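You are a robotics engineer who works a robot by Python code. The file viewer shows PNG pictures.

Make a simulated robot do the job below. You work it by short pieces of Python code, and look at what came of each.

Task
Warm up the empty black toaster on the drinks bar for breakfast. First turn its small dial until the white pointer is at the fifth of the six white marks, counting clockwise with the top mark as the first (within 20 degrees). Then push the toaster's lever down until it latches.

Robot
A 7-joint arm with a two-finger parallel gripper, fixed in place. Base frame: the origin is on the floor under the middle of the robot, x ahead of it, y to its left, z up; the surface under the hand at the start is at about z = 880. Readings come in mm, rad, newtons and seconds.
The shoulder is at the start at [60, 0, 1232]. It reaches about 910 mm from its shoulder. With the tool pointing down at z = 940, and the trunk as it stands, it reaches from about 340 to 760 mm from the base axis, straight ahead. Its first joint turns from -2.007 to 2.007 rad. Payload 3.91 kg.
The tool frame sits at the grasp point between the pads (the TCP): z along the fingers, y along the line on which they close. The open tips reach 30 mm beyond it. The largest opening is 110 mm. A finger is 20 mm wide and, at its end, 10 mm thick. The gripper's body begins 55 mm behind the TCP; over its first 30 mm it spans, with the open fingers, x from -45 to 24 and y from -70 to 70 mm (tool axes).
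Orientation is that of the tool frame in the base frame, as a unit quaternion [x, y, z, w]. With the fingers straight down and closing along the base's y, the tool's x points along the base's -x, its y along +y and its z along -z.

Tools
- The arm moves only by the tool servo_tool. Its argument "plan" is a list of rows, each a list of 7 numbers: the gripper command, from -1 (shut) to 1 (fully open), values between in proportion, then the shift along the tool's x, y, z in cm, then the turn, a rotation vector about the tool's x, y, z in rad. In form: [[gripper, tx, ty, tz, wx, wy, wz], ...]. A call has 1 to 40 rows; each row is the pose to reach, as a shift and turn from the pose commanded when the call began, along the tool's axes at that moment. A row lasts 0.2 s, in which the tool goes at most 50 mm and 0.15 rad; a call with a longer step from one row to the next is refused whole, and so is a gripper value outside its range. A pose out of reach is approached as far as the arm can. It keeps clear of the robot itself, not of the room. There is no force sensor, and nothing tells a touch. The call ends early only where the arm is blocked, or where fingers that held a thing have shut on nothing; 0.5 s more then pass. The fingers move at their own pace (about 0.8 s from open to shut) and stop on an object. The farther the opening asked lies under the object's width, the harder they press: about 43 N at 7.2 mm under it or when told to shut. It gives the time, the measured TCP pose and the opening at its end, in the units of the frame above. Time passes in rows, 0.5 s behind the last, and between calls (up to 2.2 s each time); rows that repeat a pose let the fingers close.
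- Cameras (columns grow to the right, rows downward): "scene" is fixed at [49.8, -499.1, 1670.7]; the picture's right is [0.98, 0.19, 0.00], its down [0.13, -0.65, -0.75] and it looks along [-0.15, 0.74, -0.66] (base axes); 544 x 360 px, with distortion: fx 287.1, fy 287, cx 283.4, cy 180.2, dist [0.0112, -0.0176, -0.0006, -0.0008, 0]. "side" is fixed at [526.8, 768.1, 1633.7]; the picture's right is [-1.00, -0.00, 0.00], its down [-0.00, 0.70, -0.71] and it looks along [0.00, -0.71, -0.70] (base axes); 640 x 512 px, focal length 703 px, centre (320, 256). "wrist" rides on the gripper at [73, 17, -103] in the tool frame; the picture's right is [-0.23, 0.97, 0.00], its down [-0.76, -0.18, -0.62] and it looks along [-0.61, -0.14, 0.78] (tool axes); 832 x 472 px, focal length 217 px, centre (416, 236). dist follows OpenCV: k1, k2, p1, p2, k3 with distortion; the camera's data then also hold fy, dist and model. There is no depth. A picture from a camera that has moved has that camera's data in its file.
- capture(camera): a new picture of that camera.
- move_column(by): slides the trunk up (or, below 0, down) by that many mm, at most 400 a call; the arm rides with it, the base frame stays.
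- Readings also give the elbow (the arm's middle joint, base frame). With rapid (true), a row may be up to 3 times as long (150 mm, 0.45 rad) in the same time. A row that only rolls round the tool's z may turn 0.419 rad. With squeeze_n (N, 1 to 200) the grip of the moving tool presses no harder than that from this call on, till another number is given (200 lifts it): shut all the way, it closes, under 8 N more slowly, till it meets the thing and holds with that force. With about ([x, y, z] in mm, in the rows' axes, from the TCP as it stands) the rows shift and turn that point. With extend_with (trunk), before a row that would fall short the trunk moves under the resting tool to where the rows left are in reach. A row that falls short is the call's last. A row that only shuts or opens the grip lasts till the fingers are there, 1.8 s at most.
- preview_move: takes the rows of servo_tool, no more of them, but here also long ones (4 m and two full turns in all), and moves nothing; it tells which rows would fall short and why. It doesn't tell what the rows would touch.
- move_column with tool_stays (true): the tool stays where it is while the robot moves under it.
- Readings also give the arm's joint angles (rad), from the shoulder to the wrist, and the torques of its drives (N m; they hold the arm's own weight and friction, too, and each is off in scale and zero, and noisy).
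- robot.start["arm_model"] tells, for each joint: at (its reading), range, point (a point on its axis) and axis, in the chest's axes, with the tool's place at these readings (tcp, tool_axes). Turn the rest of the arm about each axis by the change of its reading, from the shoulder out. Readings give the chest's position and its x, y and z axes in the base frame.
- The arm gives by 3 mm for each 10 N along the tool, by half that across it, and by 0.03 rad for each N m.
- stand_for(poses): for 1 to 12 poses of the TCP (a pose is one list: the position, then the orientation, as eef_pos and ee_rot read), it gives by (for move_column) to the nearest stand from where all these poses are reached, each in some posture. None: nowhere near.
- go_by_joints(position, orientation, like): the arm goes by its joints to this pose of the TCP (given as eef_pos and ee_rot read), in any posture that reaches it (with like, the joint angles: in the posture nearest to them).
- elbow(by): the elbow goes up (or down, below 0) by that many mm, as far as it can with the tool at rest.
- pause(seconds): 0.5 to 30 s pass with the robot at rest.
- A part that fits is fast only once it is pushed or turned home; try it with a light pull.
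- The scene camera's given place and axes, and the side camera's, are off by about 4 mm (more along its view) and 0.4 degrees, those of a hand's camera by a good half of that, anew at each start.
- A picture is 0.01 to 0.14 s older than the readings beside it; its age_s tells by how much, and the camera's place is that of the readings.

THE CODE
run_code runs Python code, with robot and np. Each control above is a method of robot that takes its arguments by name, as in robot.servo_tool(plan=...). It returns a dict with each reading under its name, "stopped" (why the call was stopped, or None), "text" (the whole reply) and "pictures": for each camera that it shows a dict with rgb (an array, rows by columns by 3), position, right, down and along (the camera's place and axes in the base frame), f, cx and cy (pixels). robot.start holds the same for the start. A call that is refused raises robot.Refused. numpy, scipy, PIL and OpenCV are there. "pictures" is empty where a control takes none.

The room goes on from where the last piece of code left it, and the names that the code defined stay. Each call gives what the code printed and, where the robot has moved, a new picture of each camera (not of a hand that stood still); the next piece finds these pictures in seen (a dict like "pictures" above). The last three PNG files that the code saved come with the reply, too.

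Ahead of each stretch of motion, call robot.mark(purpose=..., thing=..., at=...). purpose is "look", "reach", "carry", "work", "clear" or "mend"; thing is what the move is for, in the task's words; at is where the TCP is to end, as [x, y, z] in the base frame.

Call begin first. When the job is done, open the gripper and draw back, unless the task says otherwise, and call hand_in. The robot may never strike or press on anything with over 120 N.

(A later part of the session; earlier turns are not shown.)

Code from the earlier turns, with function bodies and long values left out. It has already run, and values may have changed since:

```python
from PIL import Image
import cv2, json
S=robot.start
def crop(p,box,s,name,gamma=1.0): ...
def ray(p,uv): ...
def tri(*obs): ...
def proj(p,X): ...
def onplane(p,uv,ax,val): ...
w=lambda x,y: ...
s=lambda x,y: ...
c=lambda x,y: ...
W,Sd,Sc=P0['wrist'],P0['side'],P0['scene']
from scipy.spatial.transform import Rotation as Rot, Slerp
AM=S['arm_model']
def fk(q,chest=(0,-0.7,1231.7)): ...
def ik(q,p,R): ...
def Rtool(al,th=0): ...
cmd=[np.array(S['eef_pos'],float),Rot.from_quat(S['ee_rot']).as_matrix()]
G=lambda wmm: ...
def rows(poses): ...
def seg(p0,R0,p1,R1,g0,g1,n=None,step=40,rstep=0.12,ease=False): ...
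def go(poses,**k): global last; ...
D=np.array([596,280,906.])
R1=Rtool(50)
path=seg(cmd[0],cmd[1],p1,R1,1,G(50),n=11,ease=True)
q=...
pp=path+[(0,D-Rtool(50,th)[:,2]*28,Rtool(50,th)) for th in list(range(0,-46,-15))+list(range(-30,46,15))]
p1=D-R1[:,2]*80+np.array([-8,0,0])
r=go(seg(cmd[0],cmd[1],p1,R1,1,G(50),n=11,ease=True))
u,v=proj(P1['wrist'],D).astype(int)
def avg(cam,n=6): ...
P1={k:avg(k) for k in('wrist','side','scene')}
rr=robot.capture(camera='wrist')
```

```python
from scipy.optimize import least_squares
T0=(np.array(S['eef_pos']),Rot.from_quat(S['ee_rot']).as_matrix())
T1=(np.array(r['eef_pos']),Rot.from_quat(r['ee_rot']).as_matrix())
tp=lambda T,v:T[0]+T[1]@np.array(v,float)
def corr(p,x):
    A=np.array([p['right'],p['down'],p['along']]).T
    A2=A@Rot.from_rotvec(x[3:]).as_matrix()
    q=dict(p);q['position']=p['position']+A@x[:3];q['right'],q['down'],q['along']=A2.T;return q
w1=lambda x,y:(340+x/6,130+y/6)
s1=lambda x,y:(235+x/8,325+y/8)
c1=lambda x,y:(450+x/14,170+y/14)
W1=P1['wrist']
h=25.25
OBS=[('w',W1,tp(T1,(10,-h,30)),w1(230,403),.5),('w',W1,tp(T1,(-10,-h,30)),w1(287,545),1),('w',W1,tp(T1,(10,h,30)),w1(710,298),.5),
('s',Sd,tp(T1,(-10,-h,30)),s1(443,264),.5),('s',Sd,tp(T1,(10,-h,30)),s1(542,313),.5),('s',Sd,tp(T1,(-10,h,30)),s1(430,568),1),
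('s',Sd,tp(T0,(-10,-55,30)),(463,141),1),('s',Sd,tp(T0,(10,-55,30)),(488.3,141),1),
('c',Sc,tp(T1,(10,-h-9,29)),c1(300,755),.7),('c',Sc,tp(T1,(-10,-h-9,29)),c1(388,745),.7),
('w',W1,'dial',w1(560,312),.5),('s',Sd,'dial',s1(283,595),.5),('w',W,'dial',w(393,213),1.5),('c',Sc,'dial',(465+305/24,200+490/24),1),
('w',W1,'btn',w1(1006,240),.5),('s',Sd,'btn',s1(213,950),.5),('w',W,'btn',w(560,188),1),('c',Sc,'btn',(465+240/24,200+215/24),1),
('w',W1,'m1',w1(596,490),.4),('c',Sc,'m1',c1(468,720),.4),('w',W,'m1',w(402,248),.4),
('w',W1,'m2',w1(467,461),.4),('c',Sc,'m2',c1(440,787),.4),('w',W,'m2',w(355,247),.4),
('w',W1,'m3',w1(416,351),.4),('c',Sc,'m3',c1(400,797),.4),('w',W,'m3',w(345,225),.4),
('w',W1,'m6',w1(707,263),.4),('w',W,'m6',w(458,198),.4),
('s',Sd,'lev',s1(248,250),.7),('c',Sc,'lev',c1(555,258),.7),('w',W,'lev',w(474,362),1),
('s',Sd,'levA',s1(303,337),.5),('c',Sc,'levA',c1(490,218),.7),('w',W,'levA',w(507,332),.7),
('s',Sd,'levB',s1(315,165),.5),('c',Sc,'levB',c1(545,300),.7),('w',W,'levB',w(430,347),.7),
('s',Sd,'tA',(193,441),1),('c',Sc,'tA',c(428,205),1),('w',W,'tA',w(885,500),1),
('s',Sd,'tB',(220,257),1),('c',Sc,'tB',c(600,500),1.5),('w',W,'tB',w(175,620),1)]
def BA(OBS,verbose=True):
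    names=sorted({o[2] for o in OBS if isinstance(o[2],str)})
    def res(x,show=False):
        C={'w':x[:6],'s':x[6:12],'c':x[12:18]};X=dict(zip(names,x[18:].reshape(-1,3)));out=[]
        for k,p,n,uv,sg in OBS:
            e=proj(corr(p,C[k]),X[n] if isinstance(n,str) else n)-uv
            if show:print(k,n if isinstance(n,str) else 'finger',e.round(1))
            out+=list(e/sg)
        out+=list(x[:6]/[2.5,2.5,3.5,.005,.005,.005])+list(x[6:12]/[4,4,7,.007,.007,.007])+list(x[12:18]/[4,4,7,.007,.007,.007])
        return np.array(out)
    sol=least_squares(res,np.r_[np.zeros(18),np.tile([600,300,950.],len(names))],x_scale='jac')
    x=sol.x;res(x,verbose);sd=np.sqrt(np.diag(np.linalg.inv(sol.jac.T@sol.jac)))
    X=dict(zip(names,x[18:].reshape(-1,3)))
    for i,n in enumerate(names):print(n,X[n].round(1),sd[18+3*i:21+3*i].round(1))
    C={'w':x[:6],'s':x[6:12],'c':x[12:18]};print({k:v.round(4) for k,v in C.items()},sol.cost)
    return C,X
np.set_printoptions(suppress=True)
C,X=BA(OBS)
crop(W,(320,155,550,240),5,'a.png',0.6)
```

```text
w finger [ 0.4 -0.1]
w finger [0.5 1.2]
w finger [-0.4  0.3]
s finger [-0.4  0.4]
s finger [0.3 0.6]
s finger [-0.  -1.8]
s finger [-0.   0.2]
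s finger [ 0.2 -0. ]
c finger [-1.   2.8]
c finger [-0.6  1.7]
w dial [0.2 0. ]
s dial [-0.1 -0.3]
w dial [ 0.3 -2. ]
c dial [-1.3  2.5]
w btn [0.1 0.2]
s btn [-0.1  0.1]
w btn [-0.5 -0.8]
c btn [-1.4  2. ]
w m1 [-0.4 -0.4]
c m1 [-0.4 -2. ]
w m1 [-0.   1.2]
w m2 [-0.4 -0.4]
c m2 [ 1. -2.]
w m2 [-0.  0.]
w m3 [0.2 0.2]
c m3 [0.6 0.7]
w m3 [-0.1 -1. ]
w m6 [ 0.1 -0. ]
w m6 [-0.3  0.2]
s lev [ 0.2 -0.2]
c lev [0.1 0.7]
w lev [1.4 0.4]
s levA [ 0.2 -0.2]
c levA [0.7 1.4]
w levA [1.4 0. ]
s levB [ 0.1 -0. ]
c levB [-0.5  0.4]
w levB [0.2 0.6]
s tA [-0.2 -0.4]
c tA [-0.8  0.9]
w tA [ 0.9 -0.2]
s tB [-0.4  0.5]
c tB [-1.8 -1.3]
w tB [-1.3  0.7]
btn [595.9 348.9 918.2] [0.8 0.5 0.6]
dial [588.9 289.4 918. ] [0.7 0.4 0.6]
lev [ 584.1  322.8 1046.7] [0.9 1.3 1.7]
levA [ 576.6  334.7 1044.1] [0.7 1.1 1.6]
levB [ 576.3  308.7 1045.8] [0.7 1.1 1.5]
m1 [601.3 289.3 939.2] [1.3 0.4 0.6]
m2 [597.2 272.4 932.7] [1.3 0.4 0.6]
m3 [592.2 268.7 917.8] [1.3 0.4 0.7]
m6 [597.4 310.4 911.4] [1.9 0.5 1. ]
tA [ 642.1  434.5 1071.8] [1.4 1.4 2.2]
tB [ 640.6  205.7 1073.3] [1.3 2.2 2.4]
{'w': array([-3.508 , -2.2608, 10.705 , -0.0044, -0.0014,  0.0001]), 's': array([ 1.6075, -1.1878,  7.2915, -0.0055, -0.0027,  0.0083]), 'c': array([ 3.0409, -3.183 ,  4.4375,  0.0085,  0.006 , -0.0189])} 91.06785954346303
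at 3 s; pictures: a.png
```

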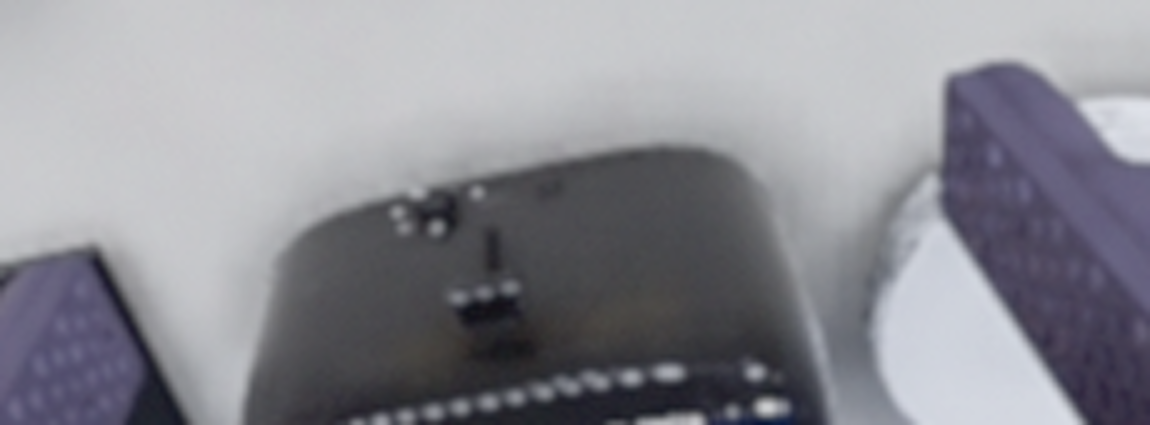

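```python
O2=[o for o in OBS if isinstance(o[2],str) and not(o[0]=='c' and o[2][0]=='m')]
O2+=[('c',Sc,'m1',c1(456,652),.4),('c',Sc,'m2',c1(468,720),.4),('c',Sc,'m3',c1(440,787),.4),('c',Sc,'m4',c1(400,797),.4),('w',W1,'m4',w1(473,237),.4),
('c',Sc,'ptr',(465+285/24,200+528/24),.5),('w',W1,'ptr',w1(505,314),.4)]
F=[('w',W1,(T1,10,-h),w1(230,403),.5),('w',W1,(T1,-10,-h),w1(287,545),1),('w',W1,(T1,10,h),w1(710,298),.5),
('w',W,(T0,10,55),(509.2,170.6),.5),('w',W,(T0,-10,55),(508.8,198),.7),('w',W,(T0,10,-55),(337.6,205),.7),
('s',Sd,(T1,-10,-h),s1(443,264),.5),('s',Sd,(T1,10,-h),s1(542,313),.5),
('s',Sd,(T0,-10,-55),(463,141),1),('s',Sd,(T0,10,-55),(488.3,141),1),
('c',Sc,(T1,10,-h-7),c1(300,755),.7),('c',Sc,(T1,-10,-h-7),c1(388,745),.7)]
def BA(OBS,verbose=True,sL=10,sf=0.02):
    names=sorted({o[2] for o in OBS if isinstance(o[2],str)})
    def res(x,show=False):
        C={'w':x[:6],'s':x[6:12],'c':x[12:18]};X=dict(zip(names,x[20:].reshape(-1,3)));out=[]
        for k,p,n,uv,sg in OBS:
            q=corr(p,C[k])
            if k=='w':q['f']=p['f']*(1+x[19])
            e=proj(q,X[n] if isinstance(n,str) else tp(n[0],(n[1],n[2],30+x[18])))-uv
            if show:print(k,n if isinstance(n,str) else 'finger',e.round(1),end='; ')
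            out+=list(e/sg)
        out+=list(x[:6]/[2.5,2.5,4,.005,.005,.005])+list(x[6:12]/[4,4,7,.007,.007,.007])+list(x[12:18]/[4,4,7,.007,.007,.007])+[x[18]/sL,x[19]/sf]
        return np.array(out)
    sol=least_squares(res,np.r_[np.zeros(20),np.tile([600,300,950.],len(names))],x_scale='jac')
    x=sol.x;res(x,verbose);sd=np.sqrt(np.diag(np.linalg.inv(sol.jac.T@sol.jac)))
    X=dict(zip(names,x[20:].reshape(-1,3)));print()
    for i,n in enumerate(names):print(n,X[n].round(1),sd[20+3*i:23+3*i].round(1))
    C={'w':x[:6],'s':x[6:12],'c':x[12:18],'L':x[18:20]};print({k:v.round(4) for k,v in C.items()},sol.cost)
    return C,X
C,X=BA(O2+F,sf=1e-4)
Cb,Xb=BA(O2+F,False,sL=0.1,sf=1e-4)
Cc,Xc=BA(O2+F,False)
```

```text
w dial [ 0.2 -0.1]; s dial [-0.2 -0.4]; w dial [ 0.6 -1.8]; c dial [-0.3  0.4]; w btn [-0.1  0.1]; s btn [-0.   0.2]; w btn [-0.1 -0.6]; c btn [-0.7 -0.1]; w m1 [ 0. -0.]; w m1 [-0.2  0. ]; w m2 [-0.   0.1]; w m2 [0.2 0. ]; w m3 [-0.1  0. ]; w m3 [0.2 0.1]; w m6 [ 0. -0.]; w m6 [-0.2  0.1]; s lev [0.2 0. ]; c lev [0.5 0.1]; w lev [ 0.3 -0.2]; s levA [ 0.2 -0.1]; c levA [1.1 0.5]; w levA [ 0.6 -0.4]; s levB [-0.   0.1]; c levB [ 0.  -0.5]; w levB [-0.6  0.1]; s tA [-0.4 -0.2]; c tA [-0.8 -0.3]; w tA [-0.  -0.5]; s tB [-0.4  0.7]; c tB [-0.6 -2.6]; w tB [-1.9  0.2]; c m1 [ 0.1 -0.1]; c m2 [-0.2  0.2]; c m3 [-0.2 -0. ]; c m4 [-0.   0.1]; w m4 [0. 0.]; c ptr [-0.   0.1]; w ptr [0. 0.]; w finger [0.7 0.2]; w finger [0.5 1.3]; w finger [-1.2  1.4]; w finger [ 0.5 -1.7]; w finger [-0.3  0.4]; w finger [ 0.1 -0.6]; s finger [-0.2 -0.2]; s finger [0.4 0.1]; s finger [0.  0.1]; s finger [0.  0.1]; c finger [0.1 0.3]; c finger [ 0.4 -0.9]; 
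btn [594.2 349.8 918.8] [1.4 0.4 1.3]
dial [587.5 289.7 918.7] [1.3 0.4 1.3]
lev [ 583.9  320.5 1042.8] [1.2 1.3 2.1]
levA [ 576.2  333.1 1041.2] [1.1 1.1 2. ]
levB [ 576.   306.8 1042.9] [1.1 1.1 1.9]
m1 [594.8 290.2 942.4] [1.6 0.4 1.2]
m2 [594.9 273.  934.7] [1.6 0.4 1.2]
m3 [594.7 268.  916.8] [1.6 0.4 1.3]
m4 [595.8 278.7 900.5] [2.  0.4 1.5]
m6 [594.8 310.8 912.6] [2.1 0.4 1.4]
ptr [583.4 282.4 919.4] [2.2 0.4 1.5]
tA [ 642.3  434.6 1068.5] [1.6 1.4 2.5]
tB [ 641.6  203.4 1071. ] [1.5 2.2 2.7]
{'w': array([-3.1301, -0.1631,  7.0623,  0.0007, -0.0015, -0.0074]), 's': array([-0.1222,  1.6254,  1.893 , -0.0005, -0.0002,  0.0008]), 'c': array([ 1.4066, -4.0265, -2.1616,  0.0104,  0.0021, -0.0059]), 'L': array([-2.2714,  0.    ])} 33.185492338336154

btn [595.7 349.9 917.1] [0.8 0.4 0.6]
dial [589.  289.7 917.1] [0.8 0.4 0.6]
lev [ 585.   320.6 1041.2] [0.9 1.3 1.7]
levA [ 577.3  333.1 1039.6] [0.8 1.1 1.6]
levB [ 577.1  306.8 1041.3] [0.7 1.1 1.5]
m1 [596.  290.2 940.9] [1.3 0.4 0.6]
m2 [596.1 273.  933.3] [1.3 0.4 0.6]
m3 [595.9 268.  915.4] [1.4 0.4 0.7]
m4 [597.1 278.7 899.1] [1.7 0.4 1. ]
m6 [596.  310.8 911.2] [1.9 0.4 1. ]
ptr [584.7 282.4 918. ] [2.  0.4 1. ]
tA [ 643.4  434.6 1067. ] [1.4 1.4 2.3]
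tB [ 642.6  203.3 1069.6] [1.4 2.2 2.4]
{'w': array([-3.2283, -1.9808,  8.6858, -0.0024, -0.0009, -0.0072]), 's': array([ 0.5546,  2.9182,  2.7555, -0.0004, -0.0021,  0.0037]), 'c': array([ 1.6189, -3.698 , -1.6589,  0.0094,  0.0026, -0.006 ]), 'L': array([-0.0083,  0.    ])} 34.12394807413166

btn [594.4 349.8 918.6] [1.4 0.5 1.3]
dial [587.7 289.7 918.6] [1.4 0.4 1.3]
lev [ 584.   320.4 1042.6] [1.2 1.3 2.1]
levA [ 576.3  333.  1041. ] [1.1 1.1 2. ]
levB [ 576.1  306.7 1042.8] [1.1 1.1 2. ]
m1 [595.  290.2 942.2] [1.6 0.4 1.3]
m2 [595.1 273.  934.6] [1.6 0.4 1.3]
m3 [595.  268.  916.6] [1.7 0.4 1.3]
m4 [596.  278.6 900.4] [2.  0.4 1.5]
m6 [595.1 310.7 912.4] [2.1 0.4 1.5]
ptr [583.6 282.4 919.3] [2.2 0.4 1.5]
tA [ 642.5  434.3 1068. ] [1.7 1.5 2.7]
tB [ 641.6  203.5 1070.9] [1.5 2.2 2.7]
{'w': array([-3.1107, -0.2534,  6.4525,  0.0011, -0.0017, -0.0074]), 's': array([ 0.0087,  1.5706,  2.2125, -0.0007, -0.0004,  0.0013]), 'c': array([ 1.4901, -4.0123, -1.8019,  0.0101,  0.0023, -0.006 ]), 'L': array([-2.0454,  0.0058])} 33.05833460535489
at 3 s; pictures: none, as the robot has not moved
```

```python
W1c=corr(W1,C['w']);Sdc=corr(Sd,C['s']);Scc=corr(Sc,C['c']);Wc=corr(W,C['w'])
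def rect(p,x,cy,cz,half=40,s=10,gamma=0.55):
    ys=cy+half-(np.arange(2*half*s)+.5)/s;zs=cz+half-(np.arange(2*half*s)+.5)/s
    Y,Z=np.meshgrid(ys,zs);d=np.stack([np.full_like(Y,x),Y,Z],-1)-p['position']
    u=p['cx']+p['f']*(d@p['right'])/(d@p['along'])-.5;v=p['cy']+p['f']*(d@p['down'])/(d@p['along'])-.5
    im=cv2.remap((255*(p['rgb']/255.)**gamma).astype(np.uint8),u.astype(np.float32),v.astype(np.float32),cv2.INTER_CUBIC)
    return im
im=rect(W1c,587.5,289.7,918.7);cv2.circle(im,(400,400),115,(255,0,0),1);cv2.circle(im,(400,400),3,(255,0,0),1)
Image.fromarray(im).save('a.png')
M=np.array([onplane(W1c,w1(*uv),0,595) for uv in [(596,490),(467,461),(416,351),(473,237),(599,200),(707,263)]])
f=least_squares(lambda x:np.hypot(M[:,1]-x[0],M[:,2]-x[1])-x[2],[290,918,22]);print(f.x)
print(np.degrees(np.arctan2(-(M[:,1]-f.x[0]),M[:,2]-f.x[1]))%360)
a,b=onplane(W1c,w1(540,313),0,587.3),onplane(W1c,w1(472,315),0,587.3);print(a,b,np.degrees(np.arctan2(-(b-a)[1],(b-a)[2])))
print('bread',tri((Sdc,(376,362)),(Scc,(439,234)),(Wc,(363,146))))
print('base edge',onplane(W1c,w1(680,100),0,600),onplane(W1c,w1(1000,30),0,600),'lower lip',onplane(W1c,w1(1000,103),0,595),onplane(W1c,w1(400,235),0,595))
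print('side: knob',onplane(Sdc,s1(215,595),2,925),onplane(Sdc,s1(283,595),2,918),'lip',onplane(Sdc,s1(237,430),2,898),onplane(Sdc,s1(222,720),2,898),onplane(Sdc,s1(203,1020),2,898))
print('lever',[onplane(Sdc,s1(*uv),2,1043) for uv in [(178,155),(335,160),(165,345),(322,345),(100,260),(150,260)]])
print('top edge',onplane(Sdc,(220,257),2,1070),onplane(Sdc,(193,441),2,1070))
def box(x,y,z,n=9):
    return np.array([[a,b,c] for a in np.linspace(*x,n) for b in np.linspace(*y,n) for c in np.linspace(*z,n)])
def hand(wd):
    return {'fing':np.r_[box((-10,10),(wd/2,wd/2+10),(0,30)),box((-10,10),(-wd/2-10,-wd/2),(0,30)),box((-13,13),(-wd/2-20,wd/2+20),(-55,3))],
     'body':box((-25,25),(-62,62),(-110,-55),13),'box':box((-46,-24),(-35,35),(-110,-70)),'cam':box((58,95),(0,36),(-130,-92)),
     'wrist':np.array([[48*np.cos(t),48*np.sin(t),z] for t in np.linspace(0,6.28,24) for z in np.linspace(-230,-110,12)])}
def dbox(P,lo,hi):return np.linalg.norm(np.maximum(0,np.maximum(np.array(lo)-P,P-np.array(hi))),axis=1).min()
def clear(p,R,wd):
    out={}
    for k,v in hand(wd).items():
        P=p+v@R.T
        out[k]=[round(float(x)) for x in (P[:,2].min()-880,dbox(P,(350,205,880),(465,470,897)),dbox(P,(597,180,880),(850,460,1072)),dbox(P,(573,304,1030),(600,337,1045)),dbox(P,(593,342,911),(600,358,926)))]
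    return out
for al in(45,50,55):
  for th in(-55,-50,0,50,55):
    R=Rtool(al,th);p=np.array([595,289.7,918])-R@[-10,0,30]
    print(al,th,clear(p,R,36))
```

```text
[289.88551653 920.19850855  22.2011985 ]
[359.18846125  49.53946351  99.08217446 149.90319472 200.4407875
 250.03324711]
[587.3 286.9 918.5] [587.3 277.6 916.7] 100.95406264339812
bread (array([454.8, 218.6, 898.8]), [1.7, 1.3, 1.8])
base edge [600.  312.  883.5] [600. 358. 884.] lower lip [595.  353.8 898.1] [595.  268.1 898.1]
side: knob [596.8 294.4 925. ] [587.4 289.7 918. ] lip [597.9 245.6 898. ] [597.1 298.6 898. ] [596.9 348.8 898. ]
lever [array([ 594.2,  305. , 1043. ]), array([ 573.4,  305.8, 1043. ]), array([ 593.8,  335.8, 1043. ]), array([ 573.7,  335.7, 1043. ]), array([ 603.2,  322.2, 1043. ]), array([ 596.7,  322.2, 1043. ])]
top edge [ 641.4  201.2 1070. ] [ 641.6  435.7 1070. ]
45 -55 {'fing': [7, 56, 2, 57, 23], 'body': [7, 14, 51, 34, 49], 'box': [56, 68, 47, 38, 56], 'cam': [15, 0, 136, 144, 132], 'wrist': [47, 31, 74, 69, 97]}
45 -50 {'fing': [7, 57, 2, 56, 21], 'body': [13, 21, 51, 33, 49], 'box': [63, 76, 47, 33, 58], 'cam': [18, 1, 136, 142, 132], 'wrist': [54, 38, 74, 64, 99]}
45 0 {'fing': [24, 84, 2, 61, 24], 'body': [73, 72, 51, 49, 78], 'box': [119, 123, 47, 28, 95], 'cam': [50, 33, 136, 134, 137], 'wrist': [96, 79, 74, 51, 133]}
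45 50 {'fing': [7, 57, 2, 62, 27], 'body': [13, 22, 51, 44, 108], 'box': [63, 78, 47, 73, 130], 'cam': [46, 29, 136, 129, 151], 'wrist': [54, 38, 74, 98, 163]}
45 55 {'fing': [7, 56, 2, 65, 28], 'body': [7, 17, 51, 50, 111], 'box': [56, 72, 47, 80, 133], 'cam': [45, 28, 136, 130, 153], 'wrist': [47, 31, 74, 104, 166]}
50 -55 {'fing': [8, 61, 2, 52, 21], 'body': [12, 23, 45, 28, 44], 'box': [58, 78, 39, 33, 52], 'cam': [23, 6, 133, 137, 129], 'wrist': [53, 39, 63, 62, 93]}
50 -50 {'fing': [8, 63, 2, 50, 18], 'body': [18, 30, 45, 27, 45], 'box': [66, 86, 39, 27, 55], 'cam': [27, 10, 133, 135, 129], 'wrist': [61, 46, 63, 56, 95]}
50 0 {'fing': [25, 90, 2, 54, 24], 'body': [81, 80, 45, 40, 78], 'box': [124, 131, 39, 19, 95], 'cam': [64, 47, 133, 125, 136], 'wrist': [108, 91, 63, 40, 133]}
50 50 {'fing': [8, 63, 2, 60, 28], 'body': [18, 33, 45, 42, 110], 'box': [66, 88, 39, 72, 131], 'cam': [55, 38, 133, 124, 154], 'wrist': [61, 46, 63, 95, 166]}
50 55 {'fing': [8, 61, 2, 64, 30], 'body': [12, 28, 45, 49, 113], 'box': [58, 83, 39, 79, 134], 'cam': [53, 36, 133, 126, 156], 'wrist': [53, 39, 63, 102, 168]}
55 -55 {'fing': [8, 66, 2, 47, 18], 'body': [16, 32, 38, 22, 39], 'box': [61, 88, 30, 30, 49], 'cam': [31, 14, 128, 129, 124], 'wrist': [58, 46, 52, 55, 89]}
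55 -50 {'fing': [9, 68, 2, 44, 16], 'body': [22, 40, 38, 20, 40], 'box': [69, 95, 30, 22, 52], 'cam': [36, 19, 128, 127, 124], 'wrist': [67, 54, 52, 49, 92]}
55 0 {'fing': [27, 96, 2, 47, 24], 'body': [88, 88, 38, 31, 77], 'box': [128, 139, 30, 10, 95], 'cam': [78, 61, 128, 116, 136], 'wrist': [119, 102, 52, 30, 133]}
55 50 {'fing': [9, 68, 2, 59, 30], 'body': [22, 43, 38, 40, 112], 'box': [69, 98, 30, 71, 132], 'cam': [64, 47, 128, 119, 157], 'wrist': [67, 55, 52, 93, 168]}
55 55 {'fing': [8, 66, 2, 63, 32], 'body': [16, 39, 38, 48, 115], 'box': [61, 93, 30, 79, 136], 'cam': [61, 44, 128, 122, 159], 'wrist': [58, 47, 52, 101, 171]}
at 3 s; pictures: a.png
```

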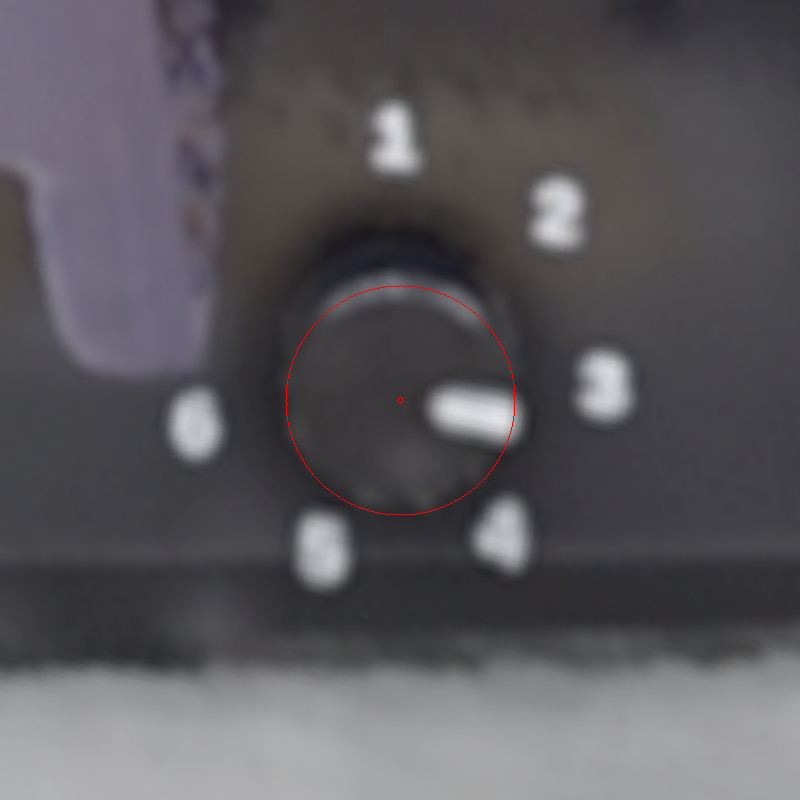

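```python
AL=52;DC=np.array([596,289.8,918.5])
def dpose(th,back=0,D=None):
    D=DC if D is None else D
    R=Rtool(AL,th);return D-[back,0,0]-R@[-10,0,30],R
p2,R2=dpose(-48,12)
path=seg(cmd[0],cmd[1],p2,R2,G(50),G(34),n=8,ease=True)
for g,p,R in path[1::2]:print(clear(p,R,(g+1)*55))
robot.mark(purpose='reach',thing="toaster's dial",at=dpose(-48)[0].round().tolist())
r=go(path)
P2={k:avg(k) for k in('wrist','side','scene')}
T2=(np.array(r['eef_pos']),Rot.from_quat(r['ee_rot']).as_matrix())
crop(P2['side'],(235,355,315,455),10,'a.png',0.6)
crop(P2['wrist'],(360,140,490,270),8,'b.png',0.5)
```

```text
{'fing': [45, 81, 29, 58, 39], 'body': [95, 81, 72, 50, 105], 'box': [142, 135, 65, 41, 124], 'cam': [84, 67, 159, 141, 168], 'wrist': [132, 115, 90, 71, 162]}
{'fing': [29, 72, 23, 57, 35], 'body': [68, 58, 65, 46, 81], 'box': [118, 116, 58, 34, 100], 'cam': [65, 48, 153, 138, 154], 'wrist': [113, 96, 82, 59, 138]}
{'fing': [17, 62, 17, 52, 29], 'body': [41, 41, 58, 39, 62], 'box': [91, 98, 51, 28, 75], 'cam': [46, 29, 146, 138, 143], 'wrist': [88, 71, 75, 56, 116]}
{'fing': [10, 57, 13, 54, 26], 'body': [23, 30, 54, 33, 54], 'box': [71, 86, 46, 29, 62], 'cam': [33, 16, 142, 140, 138], 'wrist': [67, 51, 70, 60, 103]}
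time_s: 4.7
eef_pos: [556.4, 302.6, 930.5]
ee_rot: [-0.133, 0.864, -0.386, 0.296]
width: 35.7
joint angles: [-1.283, 1.485, -0.785, 1.356, -0.295, 0.693, 1.011]
joint torques: [2.59, -20.84, -7.27, -2.72, -0.51, 0.3, -0.02]
elbow: [193.9, 369.0, 1238.5]
joints allow a turn about the tool's z of: [2.618, -4.538]
trunk travel left (down, up): [-817.0, 173.0]
chest position: [0.1, -0.4, 1231.7]
chest axes: [[1.0, 0.0, -0.0002], [0.0, 1.0, -0.0004], [0.0002, 0.0004, 1.0]]
err [-1.3 -0.2  0.3] [-0.003  0.003 -0.001]
at 5 s; pictures: scene, wrist, side, a.png, b.png
```

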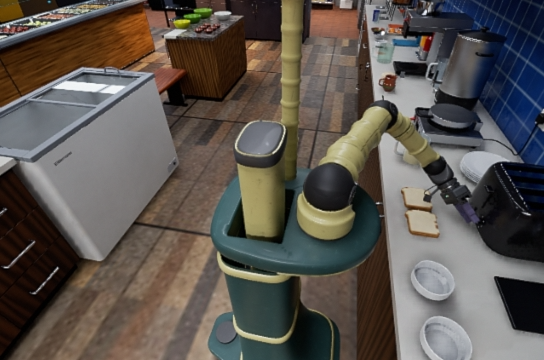

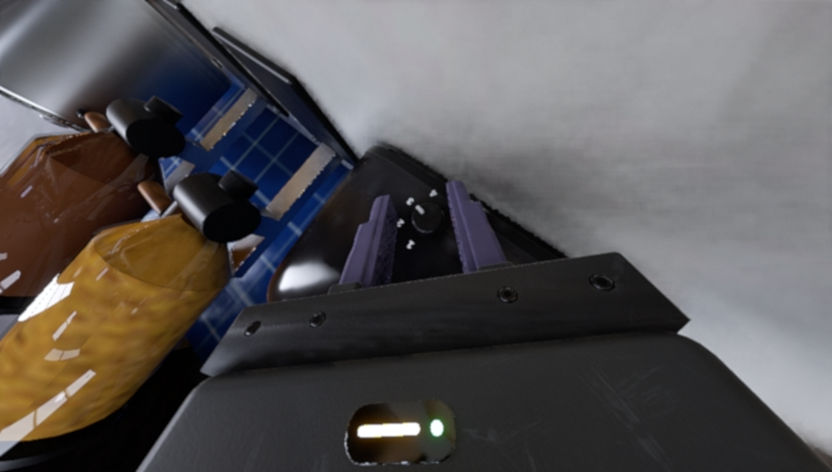

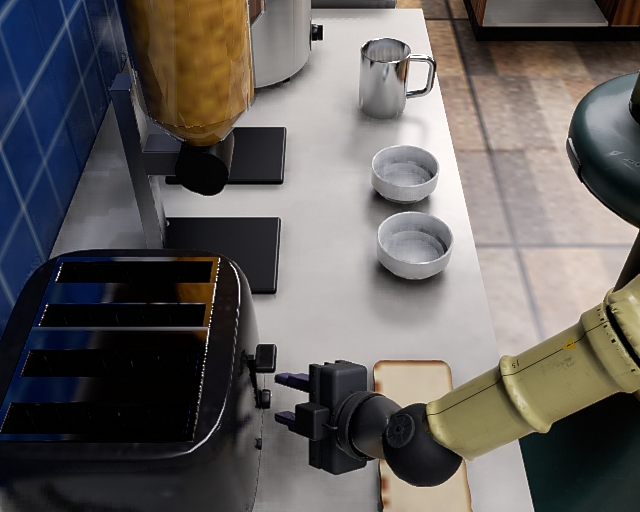

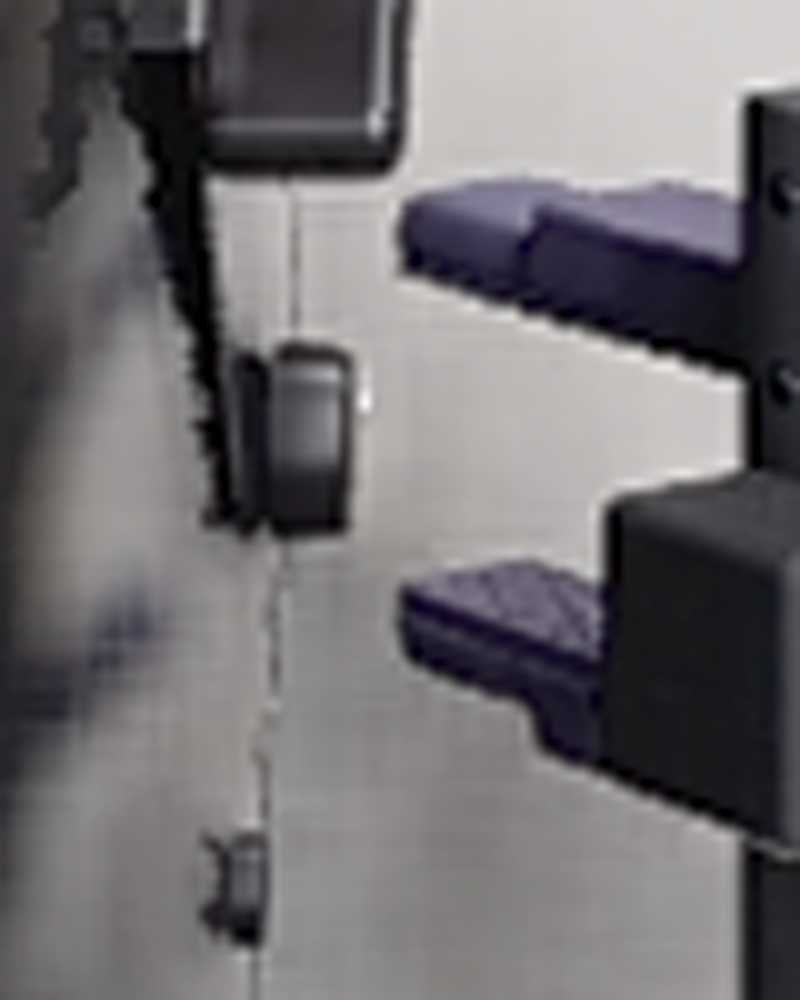

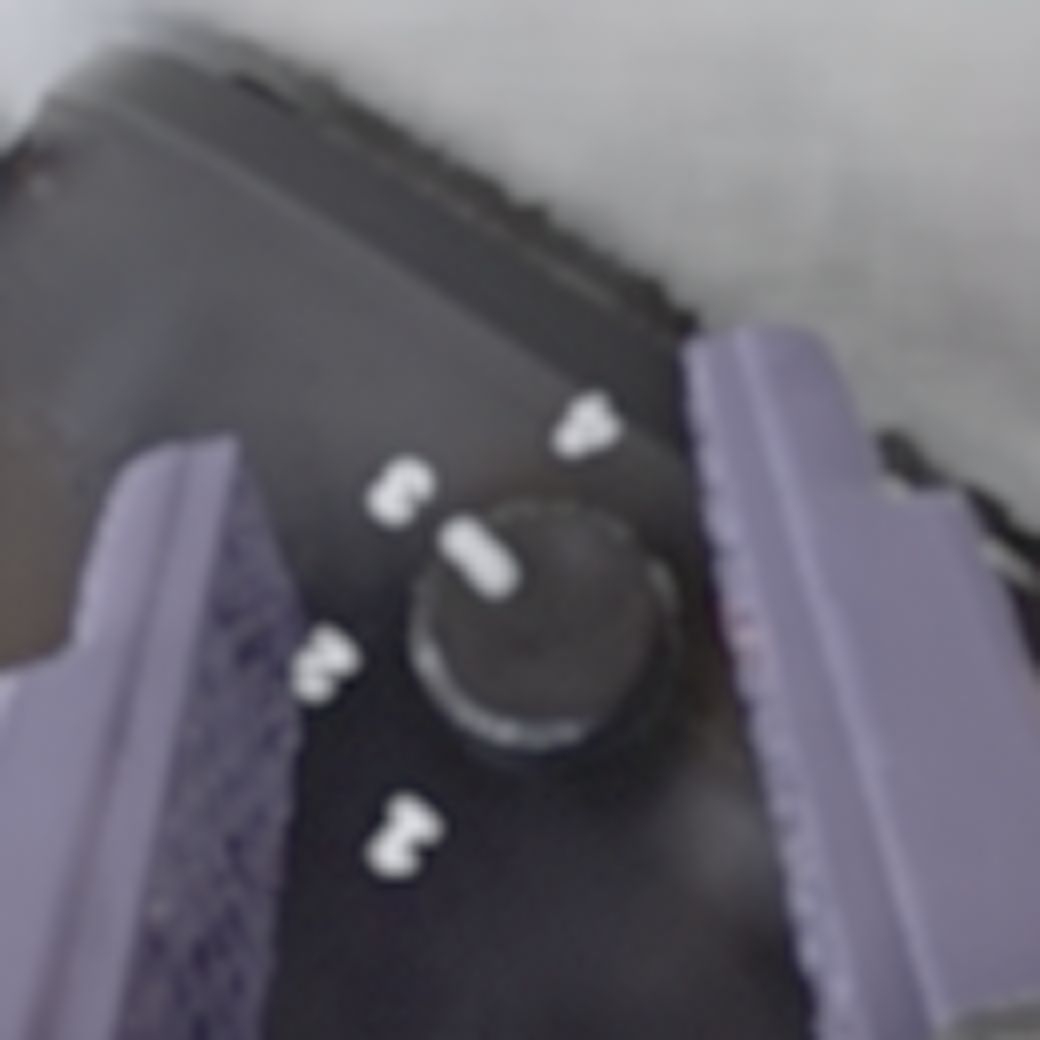

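```python
w2=lambda x,y:(360+x/8,140+y/8);s2=lambda x,y:(235+x/10,355+y/10)
W2=P2['wrist'];h2=r['width']/2
O3=O2+F+[('w',W2,'m1',w2(403,836),.3),('w',W2,'m2',w2(323,663),.3),('w',W2,'m3',w2(401,491),.3),('w',W2,'m4',w2(587,427),.3),('w',W2,'ptr',w2(479,557),.3),('w',W2,'dial',w2(538,618),.5),
('w',W2,(T2,10,-h2),w2(238,435),.5),('w',W2,(T2,10,h2),w2(683,343),.5),('w',W2,(T2,-10,-h2),w2(310,625),1),
('s',Sd,(T2,-10,-h2),s2(400,272),.4),('s',Sd,(T2,-10,h2),s2(399,590),.4)]
C,X=BA(O3,sf=1e-4)
M=np.array([X[k] for k in('m1','m2','m3','m4','m6')])
f=least_squares(lambda x:np.hypot(M[:,1]-x[0],M[:,2]-x[1])-x[2],[290,918,22]);print(f.x)
print(tp(T2,(-10,0,30+C['L'][0])),tp(T2,(-10,0,30)))
print(W2['position'],tp(T2,T1[1].T@(W1['position']-T1[0])), tp(T2,T0[1].T@(W['position']-T0[0])))
```

```text
w dial [ 0.1 -0.2]; s dial [-0.3 -0.4]; w dial [ 0.5 -2.1]; c dial [-0.8  0.1]; w btn [-0.1  0.1]; s btn [-0.1  0.2]; w btn [-0.1 -0.8]; c btn [-1.  -0.4]; w m1 [-0.1 -0.6]; w m1 [0.  0.4]; w m2 [-0.  -0.5]; w m2 [0.4 0.4]; w m3 [-0.1 -0.4]; w m3 [0.3 0.4]; w m6 [ 0. -0.]; w m6 [-0.1  0. ]; s lev [-0. -0.]; c lev [0.1 0. ]; w lev [ 0.2 -0.4]; s levA [ 0.  -0.1]; c levA [0.8 0.3]; w levA [ 0.5 -0.6]; s levB [-0.1  0.1]; c levB [-0.3 -0.6]; w levB [-0.6 -0.1]; s tA [-0.5 -0.2]; c tA [-1.  -0.5]; w tA [-0.1 -0.6]; s tB [-0.7  0.6]; c tB [-1.2 -2.9]; w tB [-2.  -0.1]; c m1 [ 0.3 -0.1]; c m2 [0.1 0.4]; c m3 [-0.   0.1]; c m4 [-0.1  0.1]; w m4 [-0.4 -0.3]; c ptr [0.3 0.3]; w ptr [-0.1 -0.3]; w finger [ 0.6 -0.5]; w finger [0.3 0.5]; w finger [-1.4  0.9]; w finger [ 0.1 -2. ]; w finger [-0.7 -0. ]; w finger [ 0.1 -1.4]; s finger [-0.5 -0. ]; s finger [0.1 0.2]; s finger [0.4 0.2]; s finger [0.4 0.1]; c finger [-0.3  0.1]; c finger [-0. -1.]; w m1 [-0.2  0.2]; w m2 [-0.2  0.2]; w m3 [-0.1  0.2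]; w m4 [0.  0.2]; w ptr [-0.   0.2]; w dial [-0.   0.1]; w finger [1.3 0.9]; w finger [1.2 1. ]; w finger [0.7 2.4]; s finger [0.1 1.1]; s finger [ 0.4 -1.1]; 
btn [595.6 349.9 917.4] [0.7 0.4 0.6]
dial [589.  289.7 917.4] [0.6 0.3 0.4]
lev [ 585.1  320.5 1041.3] [0.8 1.3 1.7]
levA [ 577.3  333.2 1039.8] [0.7 1.1 1.6]
levB [ 577.1  306.9 1041.5] [0.6 1.1 1.5]
m1 [598.6 290.3 940. ] [0.8 0.3 0.3]
m2 [599.  272.8 932.1] [0.8 0.3 0.3]
m3 [598.6 267.7 914.1] [0.8 0.3 0.3]
m4 [598.9 278.2 898.1] [1.  0.3 0.4]
m6 [597.2 310.9 911. ] [1.8 0.4 0.9]
ptr [588.  282.1 916.5] [0.9 0.3 0.3]
tA [ 643.3  434.7 1067.4] [1.3 1.4 2.2]
tB [ 642.6  203.8 1070.1] [1.3 2.2 2.4]
{'w': array([-3.1413, -1.9264,  8.5576, -0.0041, -0.0004, -0.0093]), 's': array([ 0.2597,  3.1526,  3.5031, -0.0002, -0.0017,  0.0035]), 'c': array([ 0.7662, -3.9831, -2.5884,  0.006 ,  0.0034, -0.0096]), 'L': array([0.2052, 0.    ])} 69.02181538760287
[289.65974071 917.47868304  22.33737367]
[582.83177899 289.42495963 918.66208221] [582.70582426 289.54560435 918.77027859]
[435.1 340.1 941.5] [434.3985918  341.3623175  941.42973642] [435.36811201 341.27652332 942.37049422]
at 5 s; pictures: none, as the robot has not moved
```

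```python
DC=np.array([596.8,289.9,917.7])
p3,R3=dpose(-48)
robot.mark(purpose='reach',thing="toaster's dial",at=p3.round().tolist())
r=go(seg(cmd[0],cmd[1],p3,R3,G(34),G(34),n=3,ease=True)+[(-1,p3,R3)],squeeze_n=25)
P3={k:avg(k,3) for k in('wrist','side')}
crop(P3['side'],(235,355,315,455),10,'a.png',0.6)
crop(P3['wrist'],(360,140,490,270),8,'b.png',0.5)
```

```text
time_s: 6.9
eef_pos: [570.2, 302.1, 929.0]
ee_rot: [-0.131, 0.864, -0.386, 0.297]
width: 23.1
joint angles: [-1.253, 1.497, -0.785, 1.307, -0.295, 0.71, 0.998]
joint torques: [3.22, -24.55, -9.33, -4.1, -0.96, 0.61, -0.14]
elbow: [208.2, 360.9, 1231.6]
joints allow a turn about the tool's z of: [2.618, -4.538]
trunk travel left (down, up): [-817.0, 173.0]
chest position: [0.2, -0.5, 1231.6]
chest axes: [[1.0, 0.0, -0.0004], [0.0, 1.0, -0.0003], [0.0004, 0.0003, 1.0]]
err [-0.3 -0.8 -0.4] [-0.002 -0.001 -0.004]
at 7 s; pictures: scene, wrist, side, a.png, b.png
```

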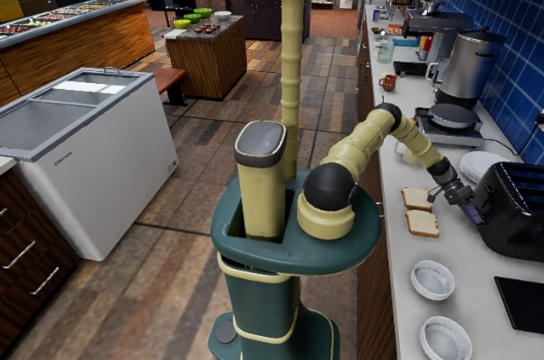

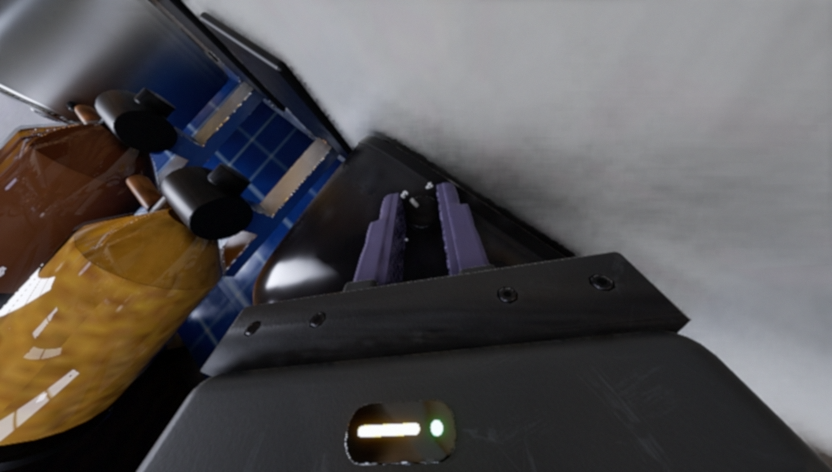

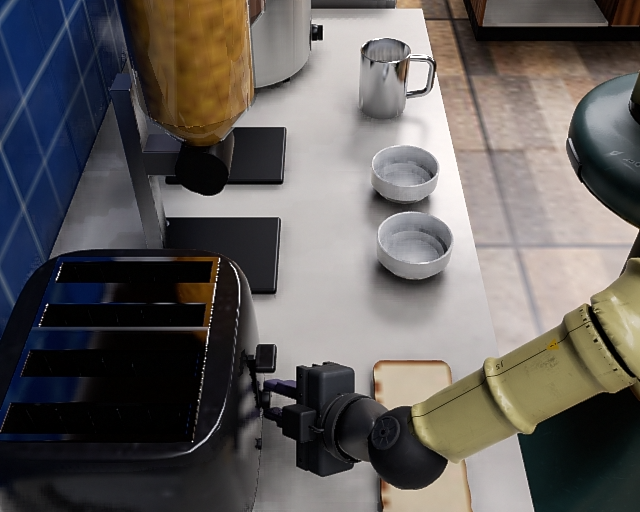

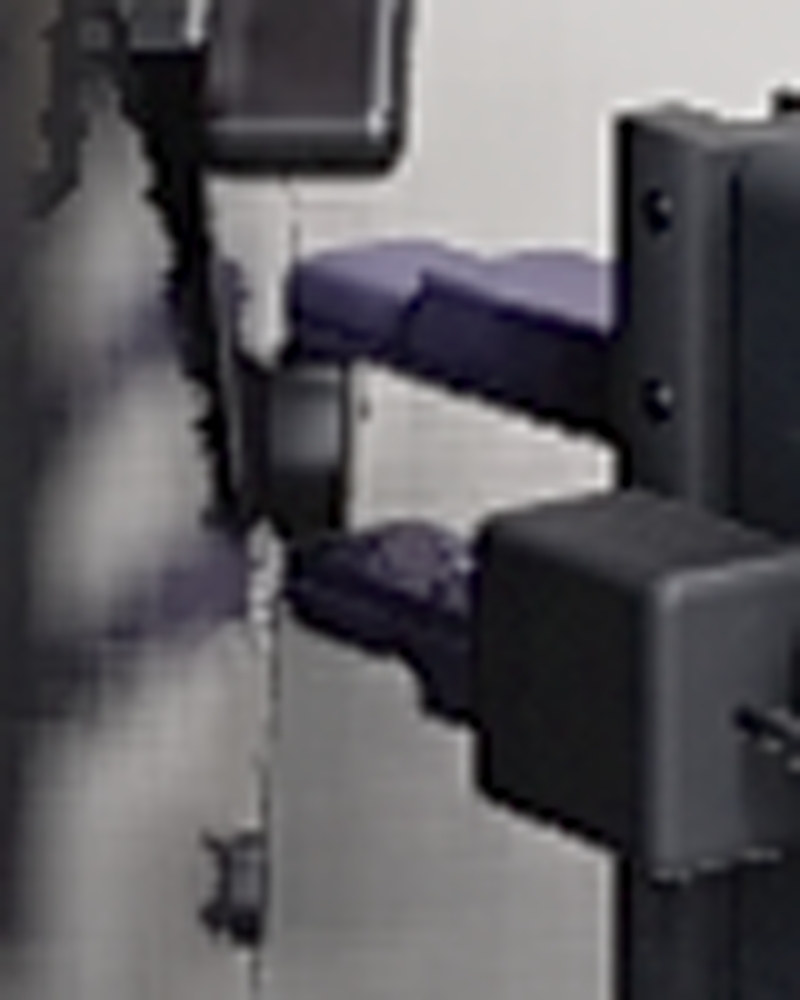

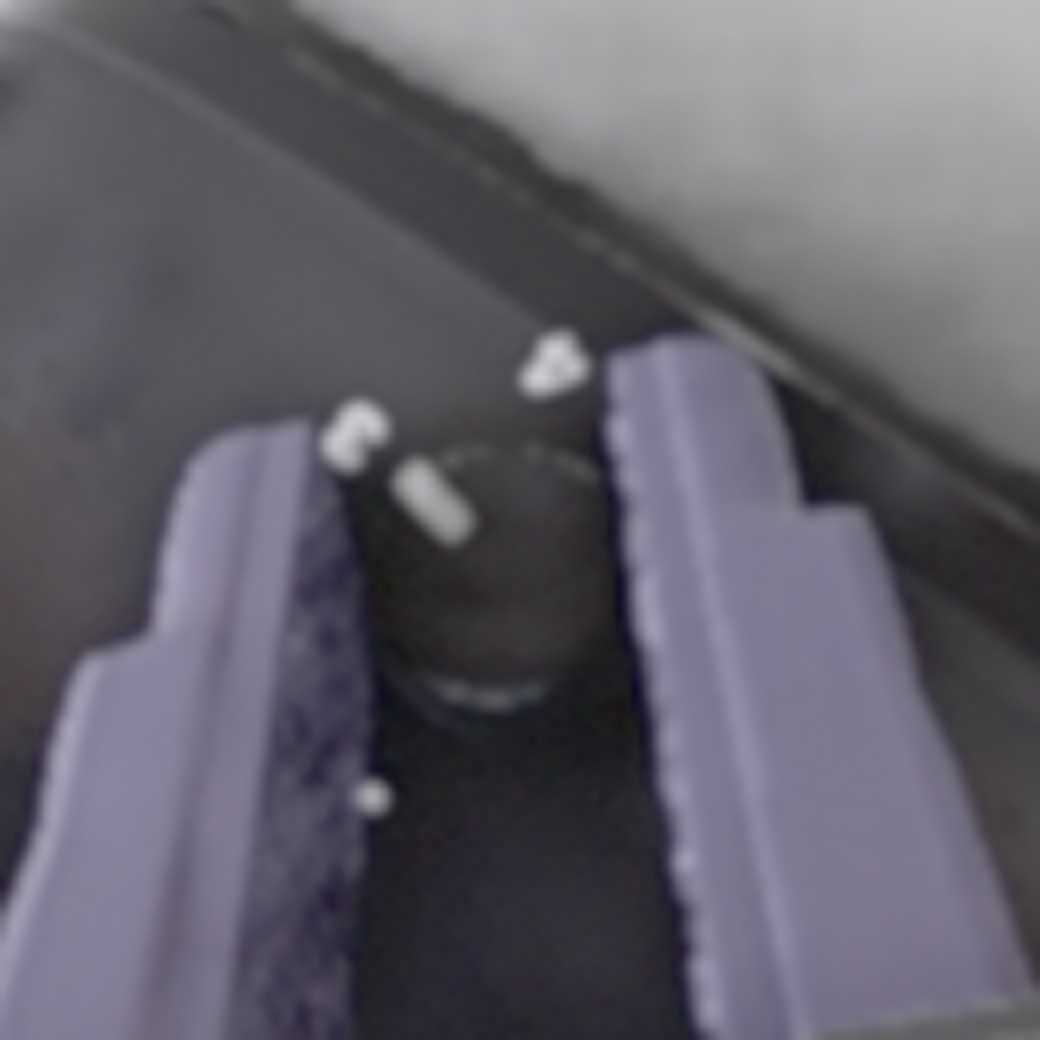

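```python
n=18
us=np.arange(1,n+1)/n;us=0.6*us+0.4*(3*us**2-2*us**3)
path=[(-1,*dpose(-48+100*u)) for u in us]
robot.mark(purpose='work',thing="toaster's dial",at=path[-1][1].round().tolist())
r=go(path)
P4={k:avg(k,3) for k in('wrist','side')}
crop(P4['side'],(235,335,315,455),8,'a.png',0.6)
Image.fromarray(rect(corr(P4['wrist'],C['w']),588,289.7,917.5)).save('b.png')
```

```text
time_s: 10.9
eef_pos: [570.0, 276.3, 929.7]
ee_rot: [0.141, 0.851, 0.414, 0.289]
width: 23.1
joint angles: [-0.583, 1.216, -0.26, 1.953, -0.419, -1.161, 1.374]
joint torques: [4.46, -24.28, -4.62, -4.57, 1.34, -2.41, 0.2]
elbow: [380.7, 196.6, 1333.5]
joints allow a turn about the tool's z of: [3.84, -2.618]
trunk travel left (down, up): [-817.0, 173.0]
chest position: [1.5, 1.6, 1232.0]
chest axes: [[1.0, 0.0, -0.0006], [0.0, 1.0, -0.0007], [0.0006, 0.0007, 1.0]]
err [-0.5  0.2  1.2] [-0.002  0.006  0.006]
at 11 s; pictures: scene, wrist, side, a.png, b.png
```

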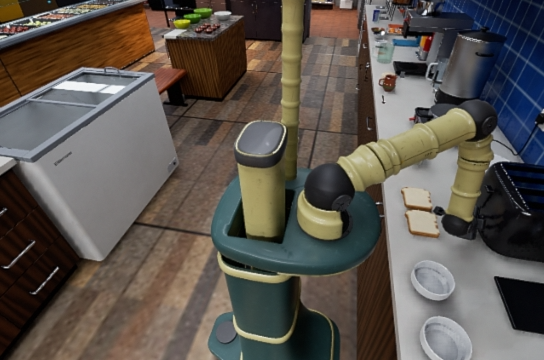

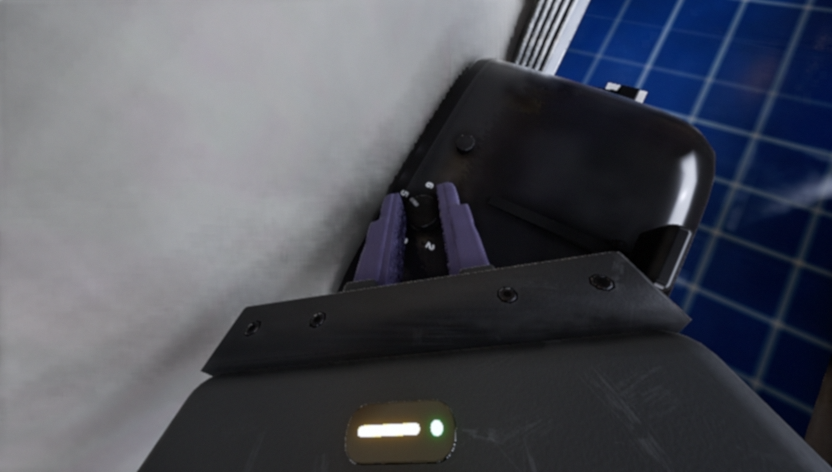

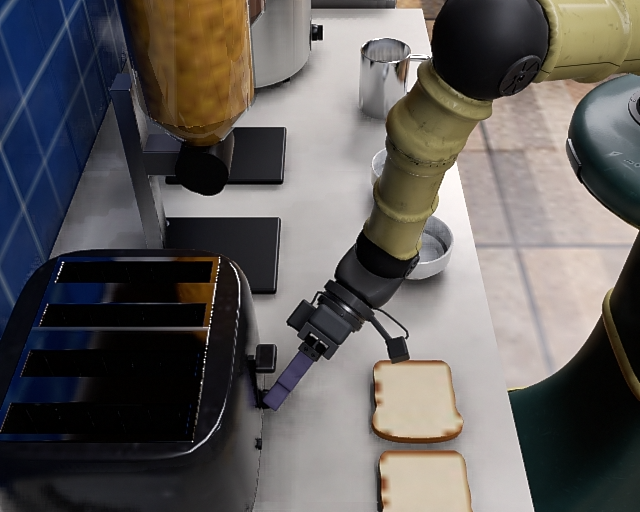

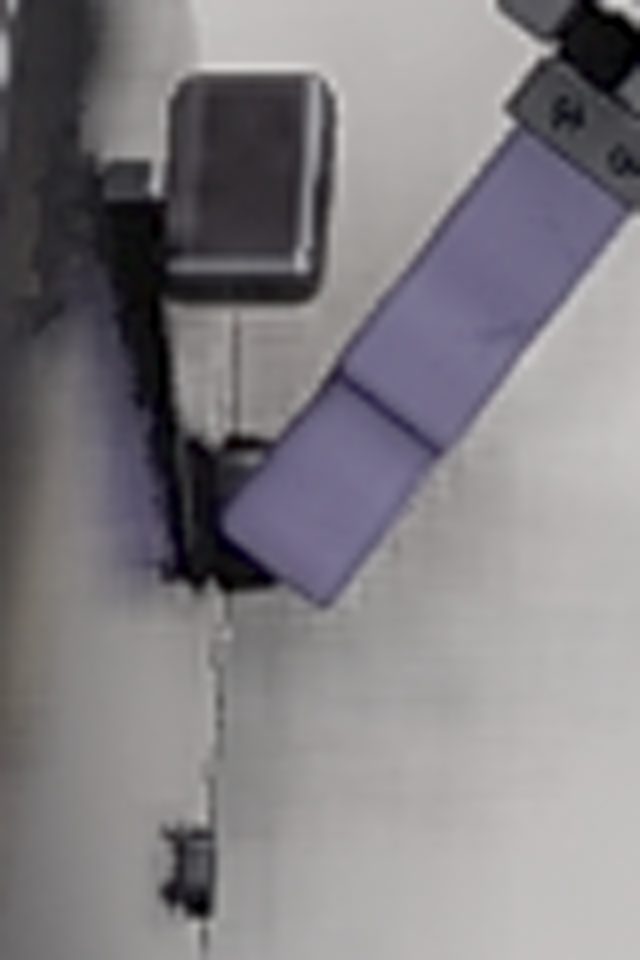

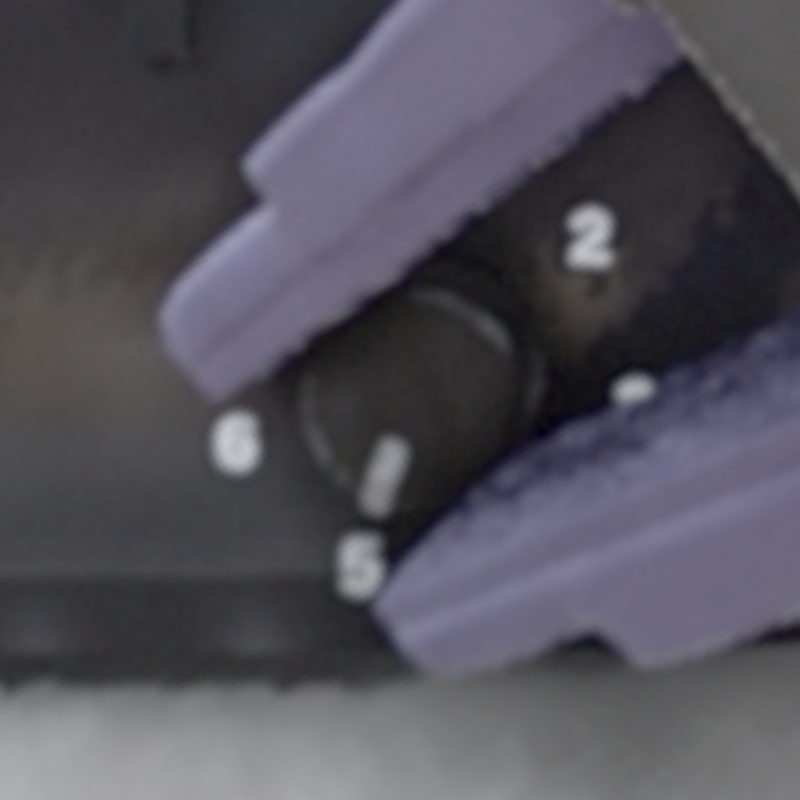

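```python
W4=corr(P4['wrist'],C['w']);Sdc=corr(Sd,C['s']);Scc=corr(Sc,C['c'])
Image.fromarray(rect(W4,601,320,990,half=90,s=5,gamma=0.45)).save('a.png')
crop(P4['wrist'],(470,170,720,310),5,'b.png',0.45)
print('slot bottom',tri((Sdc,s1(178,660)),(Scc,c1(452,528)),(W4,(490,201))))
print('stem',onplane(Sdc,s1(102,255),1,320.5),onplane(Sdc,s1(150,255),1,320.5))
print('lever',[onplane(Sdc,s1(*uv),1,335.5) for uv in [(165,345),(322,345),(165,380),(315,380)]])
print('slot',[onplane(Sdc,s1(*uv),1,320.5) for uv in [(108,340),(130,420),(150,500),(165,580),(175,660)]])
```

```text
slot bottom (array([601. , 321.1, 951. ]), [2.3, 0.9, 2.6])
stem [ 604.1  320.5 1040.2] [ 597.9  320.5 1040.2]
lever [array([ 594.9,  335.5, 1041.1]), array([ 574.8,  335.5, 1041. ]), array([ 595.4,  335.5, 1033.6]), array([ 576. ,  335.5, 1033.5])]
slot [array([ 604.7,  320.5, 1021.8]), array([ 603.1,  320.5, 1003.9]), array([601.7, 320.5, 985.3]), array([601. , 320.5, 966.1]), array([600.9, 320.5, 946.2])]
at 11 s; pictures: a.png, b.png
```

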